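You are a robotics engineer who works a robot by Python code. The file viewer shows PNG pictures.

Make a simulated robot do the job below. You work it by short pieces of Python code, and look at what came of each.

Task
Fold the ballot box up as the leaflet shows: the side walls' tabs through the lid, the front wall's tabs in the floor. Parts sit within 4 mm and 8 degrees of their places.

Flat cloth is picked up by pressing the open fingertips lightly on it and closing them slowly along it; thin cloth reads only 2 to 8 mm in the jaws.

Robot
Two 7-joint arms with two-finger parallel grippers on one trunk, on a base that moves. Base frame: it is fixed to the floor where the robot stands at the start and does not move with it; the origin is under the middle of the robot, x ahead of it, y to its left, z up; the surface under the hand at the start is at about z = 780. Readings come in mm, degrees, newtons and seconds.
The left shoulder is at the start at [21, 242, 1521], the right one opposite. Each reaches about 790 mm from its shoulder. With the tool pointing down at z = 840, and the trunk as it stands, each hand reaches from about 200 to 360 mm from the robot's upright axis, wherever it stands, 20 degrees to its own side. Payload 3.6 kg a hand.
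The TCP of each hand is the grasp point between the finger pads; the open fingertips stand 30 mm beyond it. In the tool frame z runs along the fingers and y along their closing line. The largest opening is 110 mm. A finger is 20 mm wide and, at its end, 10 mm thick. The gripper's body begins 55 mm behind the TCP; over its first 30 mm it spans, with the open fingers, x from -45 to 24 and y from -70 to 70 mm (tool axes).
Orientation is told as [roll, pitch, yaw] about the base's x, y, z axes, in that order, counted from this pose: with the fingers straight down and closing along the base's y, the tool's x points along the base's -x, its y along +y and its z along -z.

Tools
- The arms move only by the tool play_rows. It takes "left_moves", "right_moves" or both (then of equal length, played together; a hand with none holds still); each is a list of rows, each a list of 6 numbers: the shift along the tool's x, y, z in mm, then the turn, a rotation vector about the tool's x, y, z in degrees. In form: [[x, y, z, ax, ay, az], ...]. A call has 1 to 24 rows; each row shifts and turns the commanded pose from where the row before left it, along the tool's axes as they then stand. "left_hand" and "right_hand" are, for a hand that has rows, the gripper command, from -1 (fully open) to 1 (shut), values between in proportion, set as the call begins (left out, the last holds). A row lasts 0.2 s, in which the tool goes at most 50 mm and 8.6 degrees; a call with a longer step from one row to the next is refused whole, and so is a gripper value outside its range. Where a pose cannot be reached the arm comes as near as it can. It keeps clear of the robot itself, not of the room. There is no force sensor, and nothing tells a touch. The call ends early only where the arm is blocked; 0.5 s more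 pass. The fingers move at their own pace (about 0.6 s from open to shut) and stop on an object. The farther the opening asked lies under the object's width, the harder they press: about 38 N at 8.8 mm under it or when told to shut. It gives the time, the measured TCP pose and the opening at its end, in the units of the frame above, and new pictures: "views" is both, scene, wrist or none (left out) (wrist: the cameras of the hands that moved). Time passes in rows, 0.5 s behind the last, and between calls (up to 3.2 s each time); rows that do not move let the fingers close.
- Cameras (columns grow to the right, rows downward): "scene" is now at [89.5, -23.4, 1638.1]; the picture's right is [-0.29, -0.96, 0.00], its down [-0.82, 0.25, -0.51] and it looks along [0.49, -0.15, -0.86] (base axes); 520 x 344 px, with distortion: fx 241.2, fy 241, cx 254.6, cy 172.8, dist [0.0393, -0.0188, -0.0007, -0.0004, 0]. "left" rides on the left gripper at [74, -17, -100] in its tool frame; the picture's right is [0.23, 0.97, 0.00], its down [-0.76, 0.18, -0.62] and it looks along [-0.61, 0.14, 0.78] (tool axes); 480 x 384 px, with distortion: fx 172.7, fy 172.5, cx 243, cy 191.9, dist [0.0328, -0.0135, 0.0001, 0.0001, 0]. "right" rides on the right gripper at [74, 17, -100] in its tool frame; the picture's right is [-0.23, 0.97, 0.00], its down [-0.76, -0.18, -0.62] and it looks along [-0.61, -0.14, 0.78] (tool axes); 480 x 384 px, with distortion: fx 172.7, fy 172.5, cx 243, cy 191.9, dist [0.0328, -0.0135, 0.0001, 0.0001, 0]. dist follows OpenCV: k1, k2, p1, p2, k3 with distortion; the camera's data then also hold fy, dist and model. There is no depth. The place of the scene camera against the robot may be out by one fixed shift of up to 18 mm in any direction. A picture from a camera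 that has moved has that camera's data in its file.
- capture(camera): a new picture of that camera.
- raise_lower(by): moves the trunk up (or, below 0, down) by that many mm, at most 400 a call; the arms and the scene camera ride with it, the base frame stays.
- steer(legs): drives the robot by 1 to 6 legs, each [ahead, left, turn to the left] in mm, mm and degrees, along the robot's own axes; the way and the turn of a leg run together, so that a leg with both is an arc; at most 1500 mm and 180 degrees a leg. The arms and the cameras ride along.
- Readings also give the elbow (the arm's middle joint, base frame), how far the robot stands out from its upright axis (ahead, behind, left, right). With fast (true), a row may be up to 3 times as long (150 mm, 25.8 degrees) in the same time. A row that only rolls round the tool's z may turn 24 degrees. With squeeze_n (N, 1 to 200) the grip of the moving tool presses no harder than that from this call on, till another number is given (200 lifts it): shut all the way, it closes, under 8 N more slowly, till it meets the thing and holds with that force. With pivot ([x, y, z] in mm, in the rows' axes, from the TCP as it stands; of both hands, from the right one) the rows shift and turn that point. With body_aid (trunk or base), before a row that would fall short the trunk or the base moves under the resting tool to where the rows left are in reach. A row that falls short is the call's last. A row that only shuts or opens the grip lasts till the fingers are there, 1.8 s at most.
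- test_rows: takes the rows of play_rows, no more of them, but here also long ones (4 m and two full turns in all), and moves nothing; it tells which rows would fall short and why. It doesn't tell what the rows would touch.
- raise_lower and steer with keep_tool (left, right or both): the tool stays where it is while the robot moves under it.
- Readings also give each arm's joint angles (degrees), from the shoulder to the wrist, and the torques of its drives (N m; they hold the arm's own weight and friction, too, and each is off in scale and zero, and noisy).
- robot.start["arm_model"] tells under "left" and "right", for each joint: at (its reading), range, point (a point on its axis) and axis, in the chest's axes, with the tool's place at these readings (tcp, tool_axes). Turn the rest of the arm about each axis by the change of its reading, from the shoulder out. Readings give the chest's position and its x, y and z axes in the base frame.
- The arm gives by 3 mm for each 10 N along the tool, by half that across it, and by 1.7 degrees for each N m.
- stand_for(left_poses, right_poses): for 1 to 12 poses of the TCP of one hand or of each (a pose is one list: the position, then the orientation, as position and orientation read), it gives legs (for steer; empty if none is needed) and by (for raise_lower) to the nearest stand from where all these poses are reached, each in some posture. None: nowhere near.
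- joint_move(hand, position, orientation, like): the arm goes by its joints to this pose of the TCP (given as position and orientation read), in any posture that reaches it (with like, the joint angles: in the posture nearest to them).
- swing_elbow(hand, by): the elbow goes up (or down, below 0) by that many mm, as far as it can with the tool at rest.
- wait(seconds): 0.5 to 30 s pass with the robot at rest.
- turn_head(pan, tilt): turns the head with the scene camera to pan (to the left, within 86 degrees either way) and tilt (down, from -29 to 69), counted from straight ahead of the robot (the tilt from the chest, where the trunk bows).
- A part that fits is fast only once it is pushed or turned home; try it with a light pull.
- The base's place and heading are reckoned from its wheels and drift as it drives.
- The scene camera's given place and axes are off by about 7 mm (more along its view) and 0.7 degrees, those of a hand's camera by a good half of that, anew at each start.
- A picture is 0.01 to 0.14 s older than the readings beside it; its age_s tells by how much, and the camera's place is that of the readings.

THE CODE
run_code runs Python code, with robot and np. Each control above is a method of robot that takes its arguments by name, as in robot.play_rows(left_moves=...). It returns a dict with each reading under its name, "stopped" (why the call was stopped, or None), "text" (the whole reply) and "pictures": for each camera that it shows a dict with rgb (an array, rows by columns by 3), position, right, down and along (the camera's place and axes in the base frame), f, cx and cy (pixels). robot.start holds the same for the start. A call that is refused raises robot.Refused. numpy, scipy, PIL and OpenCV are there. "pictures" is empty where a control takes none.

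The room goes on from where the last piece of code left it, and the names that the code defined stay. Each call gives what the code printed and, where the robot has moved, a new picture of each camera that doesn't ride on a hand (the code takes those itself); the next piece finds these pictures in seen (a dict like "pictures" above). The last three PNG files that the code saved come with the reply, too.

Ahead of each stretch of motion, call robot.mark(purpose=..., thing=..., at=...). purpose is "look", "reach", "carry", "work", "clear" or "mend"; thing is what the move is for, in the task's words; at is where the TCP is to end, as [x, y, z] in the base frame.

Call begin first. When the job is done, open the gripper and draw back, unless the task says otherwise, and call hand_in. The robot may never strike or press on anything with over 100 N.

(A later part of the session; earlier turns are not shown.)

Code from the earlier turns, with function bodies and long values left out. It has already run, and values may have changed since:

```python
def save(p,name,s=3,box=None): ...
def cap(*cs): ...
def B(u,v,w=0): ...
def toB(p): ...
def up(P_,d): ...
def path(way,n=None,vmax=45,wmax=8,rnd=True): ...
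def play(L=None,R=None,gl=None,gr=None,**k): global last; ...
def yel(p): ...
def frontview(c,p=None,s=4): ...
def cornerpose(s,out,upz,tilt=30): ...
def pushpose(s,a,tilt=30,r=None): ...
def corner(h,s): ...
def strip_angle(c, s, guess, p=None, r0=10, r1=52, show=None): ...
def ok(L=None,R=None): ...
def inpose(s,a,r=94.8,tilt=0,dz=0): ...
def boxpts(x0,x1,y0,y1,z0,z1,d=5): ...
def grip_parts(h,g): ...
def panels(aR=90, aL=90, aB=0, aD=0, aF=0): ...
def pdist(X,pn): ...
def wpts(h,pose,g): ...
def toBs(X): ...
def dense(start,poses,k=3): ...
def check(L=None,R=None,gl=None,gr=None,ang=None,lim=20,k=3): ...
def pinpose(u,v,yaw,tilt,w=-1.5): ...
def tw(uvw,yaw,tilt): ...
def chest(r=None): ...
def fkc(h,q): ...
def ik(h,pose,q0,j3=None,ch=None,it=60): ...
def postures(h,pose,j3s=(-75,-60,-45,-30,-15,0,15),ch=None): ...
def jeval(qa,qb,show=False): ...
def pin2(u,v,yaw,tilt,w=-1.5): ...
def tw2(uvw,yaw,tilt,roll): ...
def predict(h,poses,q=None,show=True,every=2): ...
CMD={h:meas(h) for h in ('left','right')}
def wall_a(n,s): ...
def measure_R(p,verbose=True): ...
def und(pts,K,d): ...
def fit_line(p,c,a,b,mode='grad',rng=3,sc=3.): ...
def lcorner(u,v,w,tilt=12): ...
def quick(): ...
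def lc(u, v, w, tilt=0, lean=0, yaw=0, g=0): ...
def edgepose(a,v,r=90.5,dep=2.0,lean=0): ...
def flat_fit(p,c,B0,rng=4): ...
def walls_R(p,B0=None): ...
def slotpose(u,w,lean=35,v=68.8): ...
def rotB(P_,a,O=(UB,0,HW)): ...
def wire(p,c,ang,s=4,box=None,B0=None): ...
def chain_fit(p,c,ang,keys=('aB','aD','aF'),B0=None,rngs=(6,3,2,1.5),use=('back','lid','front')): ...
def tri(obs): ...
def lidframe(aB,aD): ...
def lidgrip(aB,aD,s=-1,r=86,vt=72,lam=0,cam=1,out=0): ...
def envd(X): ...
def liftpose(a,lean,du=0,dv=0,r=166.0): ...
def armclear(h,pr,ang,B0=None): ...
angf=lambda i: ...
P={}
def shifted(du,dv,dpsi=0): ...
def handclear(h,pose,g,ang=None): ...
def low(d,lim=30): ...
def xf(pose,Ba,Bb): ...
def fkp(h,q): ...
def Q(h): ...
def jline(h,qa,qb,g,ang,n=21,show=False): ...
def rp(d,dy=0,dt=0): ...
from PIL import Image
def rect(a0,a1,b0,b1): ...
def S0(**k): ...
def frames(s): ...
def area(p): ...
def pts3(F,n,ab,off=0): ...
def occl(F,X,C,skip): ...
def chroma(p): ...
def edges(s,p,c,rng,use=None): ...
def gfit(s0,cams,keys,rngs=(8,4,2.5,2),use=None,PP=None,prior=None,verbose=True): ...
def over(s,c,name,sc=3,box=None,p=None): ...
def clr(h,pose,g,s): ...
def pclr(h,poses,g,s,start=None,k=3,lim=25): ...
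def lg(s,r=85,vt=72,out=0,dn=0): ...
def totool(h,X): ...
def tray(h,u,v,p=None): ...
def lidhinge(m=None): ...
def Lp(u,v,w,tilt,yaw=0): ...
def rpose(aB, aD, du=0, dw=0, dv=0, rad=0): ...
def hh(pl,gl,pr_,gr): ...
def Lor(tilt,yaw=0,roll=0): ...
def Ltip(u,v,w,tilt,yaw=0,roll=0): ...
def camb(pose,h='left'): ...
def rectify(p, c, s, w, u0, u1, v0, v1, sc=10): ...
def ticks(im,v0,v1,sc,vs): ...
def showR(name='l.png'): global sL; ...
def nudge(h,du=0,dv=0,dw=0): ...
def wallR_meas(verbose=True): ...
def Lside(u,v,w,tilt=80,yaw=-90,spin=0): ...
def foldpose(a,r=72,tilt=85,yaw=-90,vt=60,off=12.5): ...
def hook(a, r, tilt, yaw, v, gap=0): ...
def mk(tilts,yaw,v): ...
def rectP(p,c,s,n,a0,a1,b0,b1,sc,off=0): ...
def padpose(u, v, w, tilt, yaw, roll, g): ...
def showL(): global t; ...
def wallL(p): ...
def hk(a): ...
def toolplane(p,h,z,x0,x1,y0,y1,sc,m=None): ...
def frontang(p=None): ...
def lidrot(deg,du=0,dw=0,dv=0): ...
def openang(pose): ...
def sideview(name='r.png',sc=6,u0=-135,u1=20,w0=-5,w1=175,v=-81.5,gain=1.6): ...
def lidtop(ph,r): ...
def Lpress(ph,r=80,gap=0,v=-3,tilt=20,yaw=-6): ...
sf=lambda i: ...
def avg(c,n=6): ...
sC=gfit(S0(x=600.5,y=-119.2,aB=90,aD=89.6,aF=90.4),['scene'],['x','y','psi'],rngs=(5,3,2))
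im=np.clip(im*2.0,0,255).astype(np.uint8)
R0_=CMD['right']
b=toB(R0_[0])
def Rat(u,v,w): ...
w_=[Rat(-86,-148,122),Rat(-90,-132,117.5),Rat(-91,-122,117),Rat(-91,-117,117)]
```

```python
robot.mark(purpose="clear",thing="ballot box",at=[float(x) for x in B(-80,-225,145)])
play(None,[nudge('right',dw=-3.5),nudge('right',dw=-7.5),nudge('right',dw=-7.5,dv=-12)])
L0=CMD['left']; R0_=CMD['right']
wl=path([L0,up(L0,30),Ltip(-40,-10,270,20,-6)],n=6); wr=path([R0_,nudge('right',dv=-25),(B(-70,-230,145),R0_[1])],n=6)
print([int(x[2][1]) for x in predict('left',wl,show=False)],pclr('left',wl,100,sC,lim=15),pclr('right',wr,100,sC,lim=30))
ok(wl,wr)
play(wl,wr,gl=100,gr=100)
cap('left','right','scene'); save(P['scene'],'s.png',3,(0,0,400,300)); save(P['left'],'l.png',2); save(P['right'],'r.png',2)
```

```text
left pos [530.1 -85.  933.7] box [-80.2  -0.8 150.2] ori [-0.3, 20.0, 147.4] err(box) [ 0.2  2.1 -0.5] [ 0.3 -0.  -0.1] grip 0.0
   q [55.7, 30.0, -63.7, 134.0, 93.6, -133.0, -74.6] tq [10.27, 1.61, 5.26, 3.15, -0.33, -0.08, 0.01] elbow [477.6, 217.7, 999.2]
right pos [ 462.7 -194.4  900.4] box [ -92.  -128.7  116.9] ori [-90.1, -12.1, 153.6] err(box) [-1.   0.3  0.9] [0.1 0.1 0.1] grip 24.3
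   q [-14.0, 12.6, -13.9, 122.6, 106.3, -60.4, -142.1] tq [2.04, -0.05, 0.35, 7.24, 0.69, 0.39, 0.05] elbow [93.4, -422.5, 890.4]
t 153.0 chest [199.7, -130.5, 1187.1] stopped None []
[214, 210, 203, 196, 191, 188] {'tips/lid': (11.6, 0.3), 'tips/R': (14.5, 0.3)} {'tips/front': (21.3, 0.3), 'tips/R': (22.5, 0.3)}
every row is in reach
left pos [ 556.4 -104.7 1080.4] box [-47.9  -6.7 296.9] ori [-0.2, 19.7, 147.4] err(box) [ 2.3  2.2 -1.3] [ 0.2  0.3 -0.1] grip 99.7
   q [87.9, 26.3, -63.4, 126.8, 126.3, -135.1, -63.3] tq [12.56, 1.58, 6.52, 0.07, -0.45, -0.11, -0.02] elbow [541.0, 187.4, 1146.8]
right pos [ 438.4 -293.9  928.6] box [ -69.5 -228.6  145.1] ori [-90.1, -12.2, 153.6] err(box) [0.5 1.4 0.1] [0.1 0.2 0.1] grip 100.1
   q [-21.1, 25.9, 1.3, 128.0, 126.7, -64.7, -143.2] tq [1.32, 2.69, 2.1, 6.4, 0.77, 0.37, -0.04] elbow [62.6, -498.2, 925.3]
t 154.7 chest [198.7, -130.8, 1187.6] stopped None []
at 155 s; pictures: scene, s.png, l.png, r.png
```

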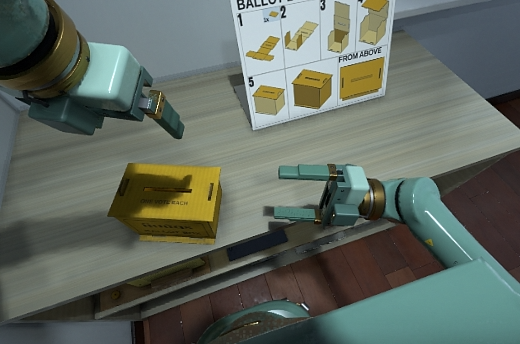

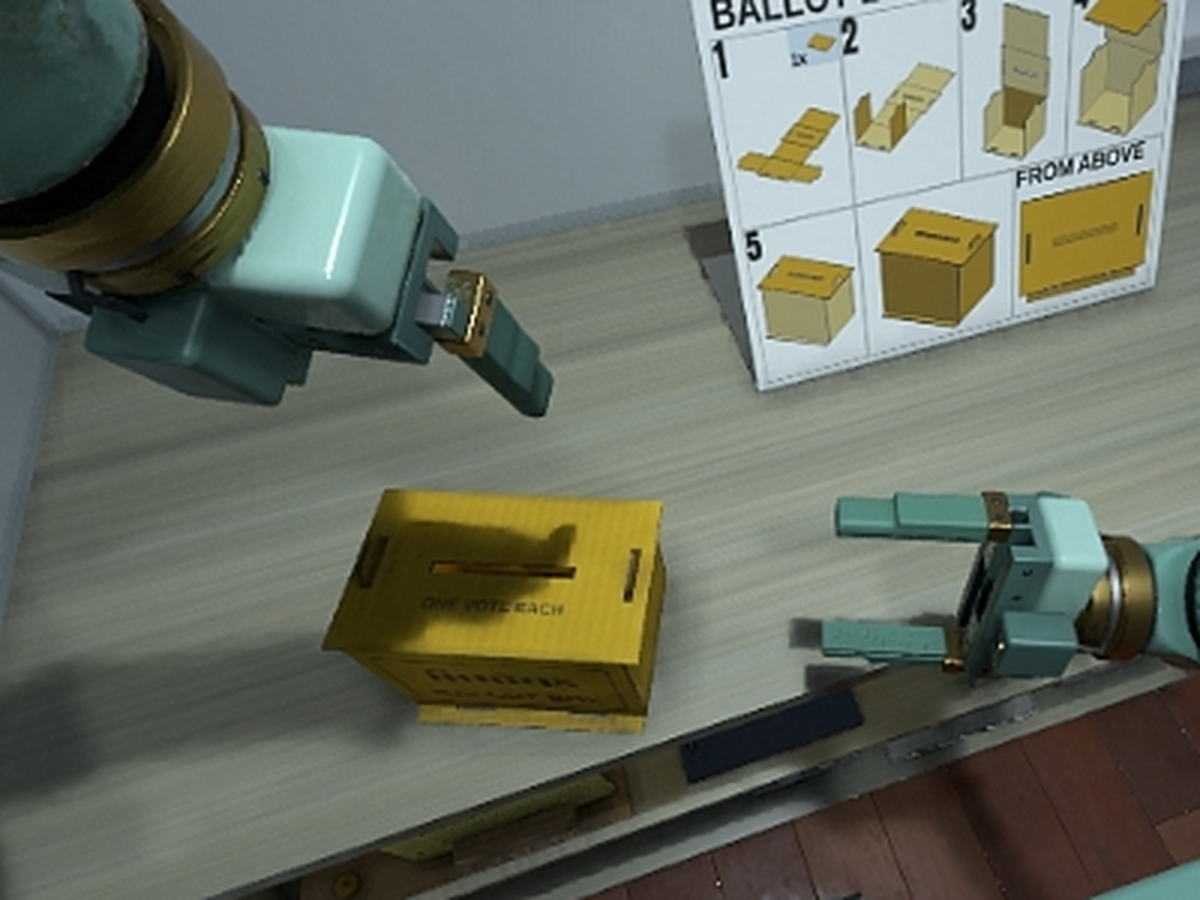

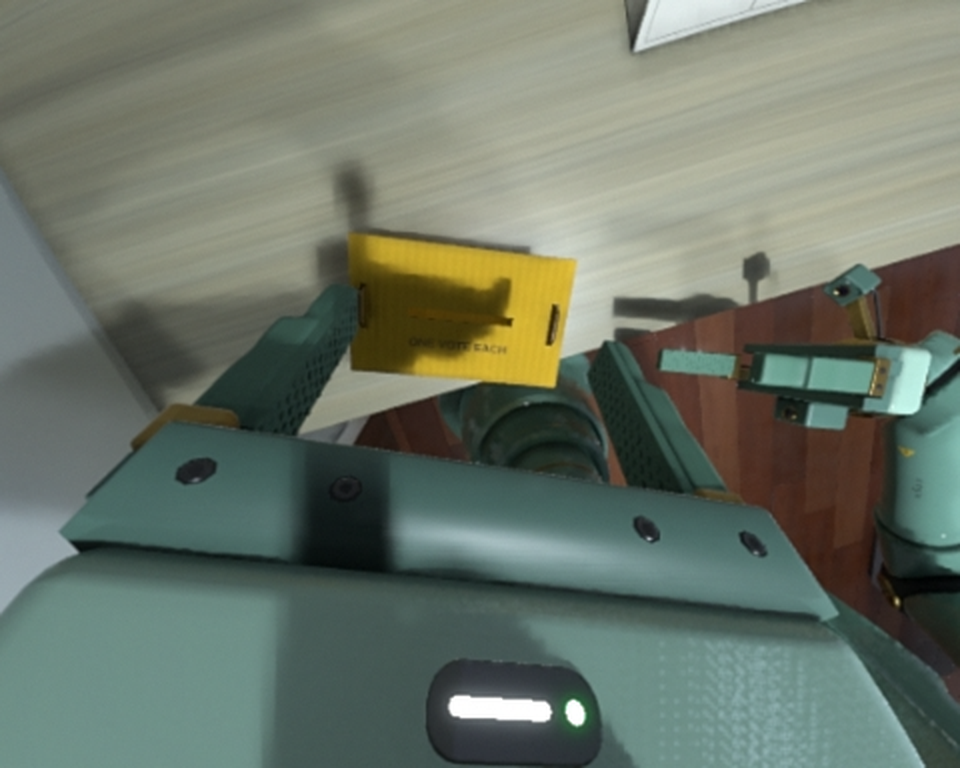

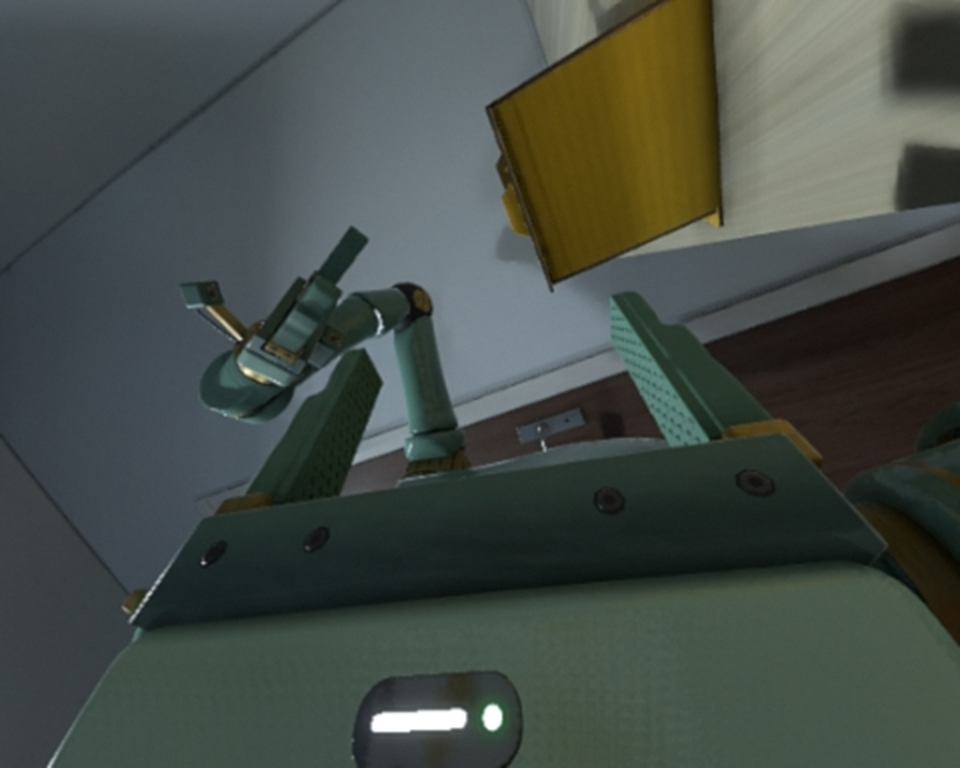

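```python
avg('scene',4); avg('right',3)
sE=gfit(dict(sC),['scene','left','right'],['x','y','psi','aB','aD','aF'],rngs=(5,3,2,1.5))
save(P['scene'],'s.png',8,(100,155,240,255)); sideview(v=-82.5,w0=-8,w1=150,sc=6)
c=frames(sE)['floor']; cr=c[0]-121*c[1]-81*c[2]; print('front right corner inside table edge by',round(float(cr[0]-456-.075*cr[1]),1))
```

```text
['scene', 'left', 'right'] x=602.5(0.3) y=-121.1(0.3) psi=-27.0(0.2) aB=90.7(0.3) aD=89.9(0.5) aF=89.2(0.6) med 0.2 {'back': 6, 'lid': 49, 'floor': 45, 'front': 32, 'R': 4, 'L': 2}
front right corner inside table edge by 12.2
at 155 s; pictures: s.png, r.png
```

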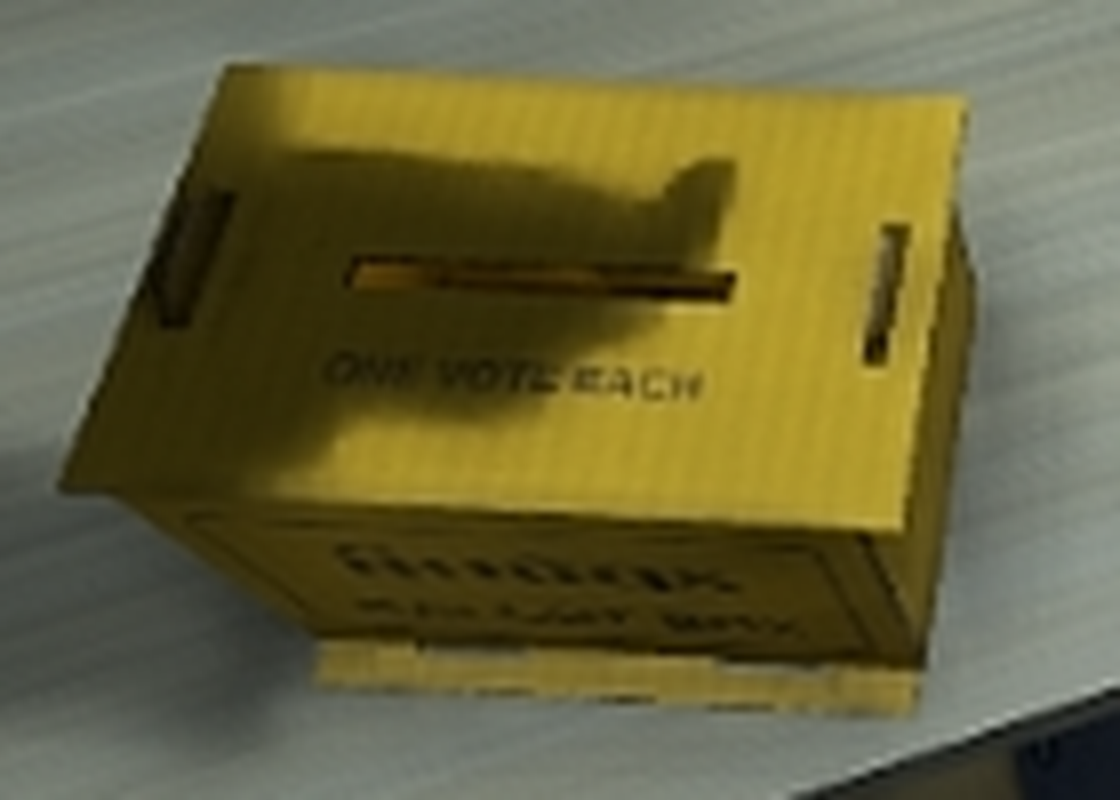

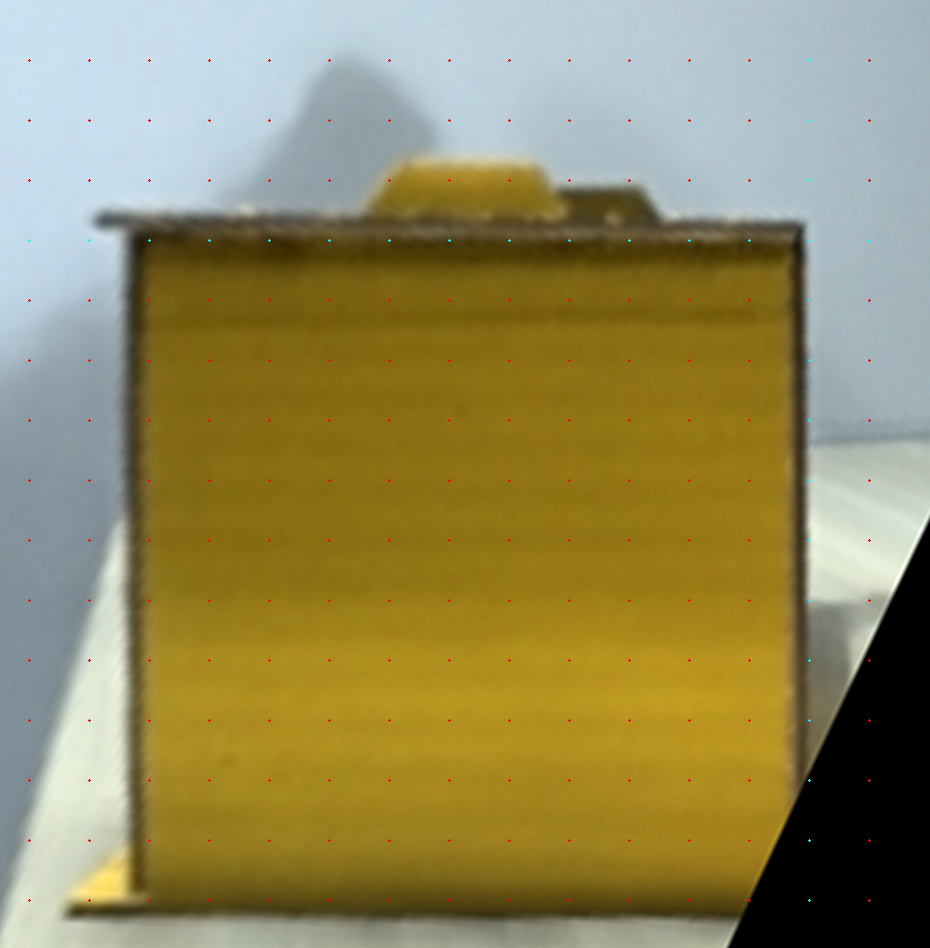

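Request:
hand_in()

```text
Handed in.
```

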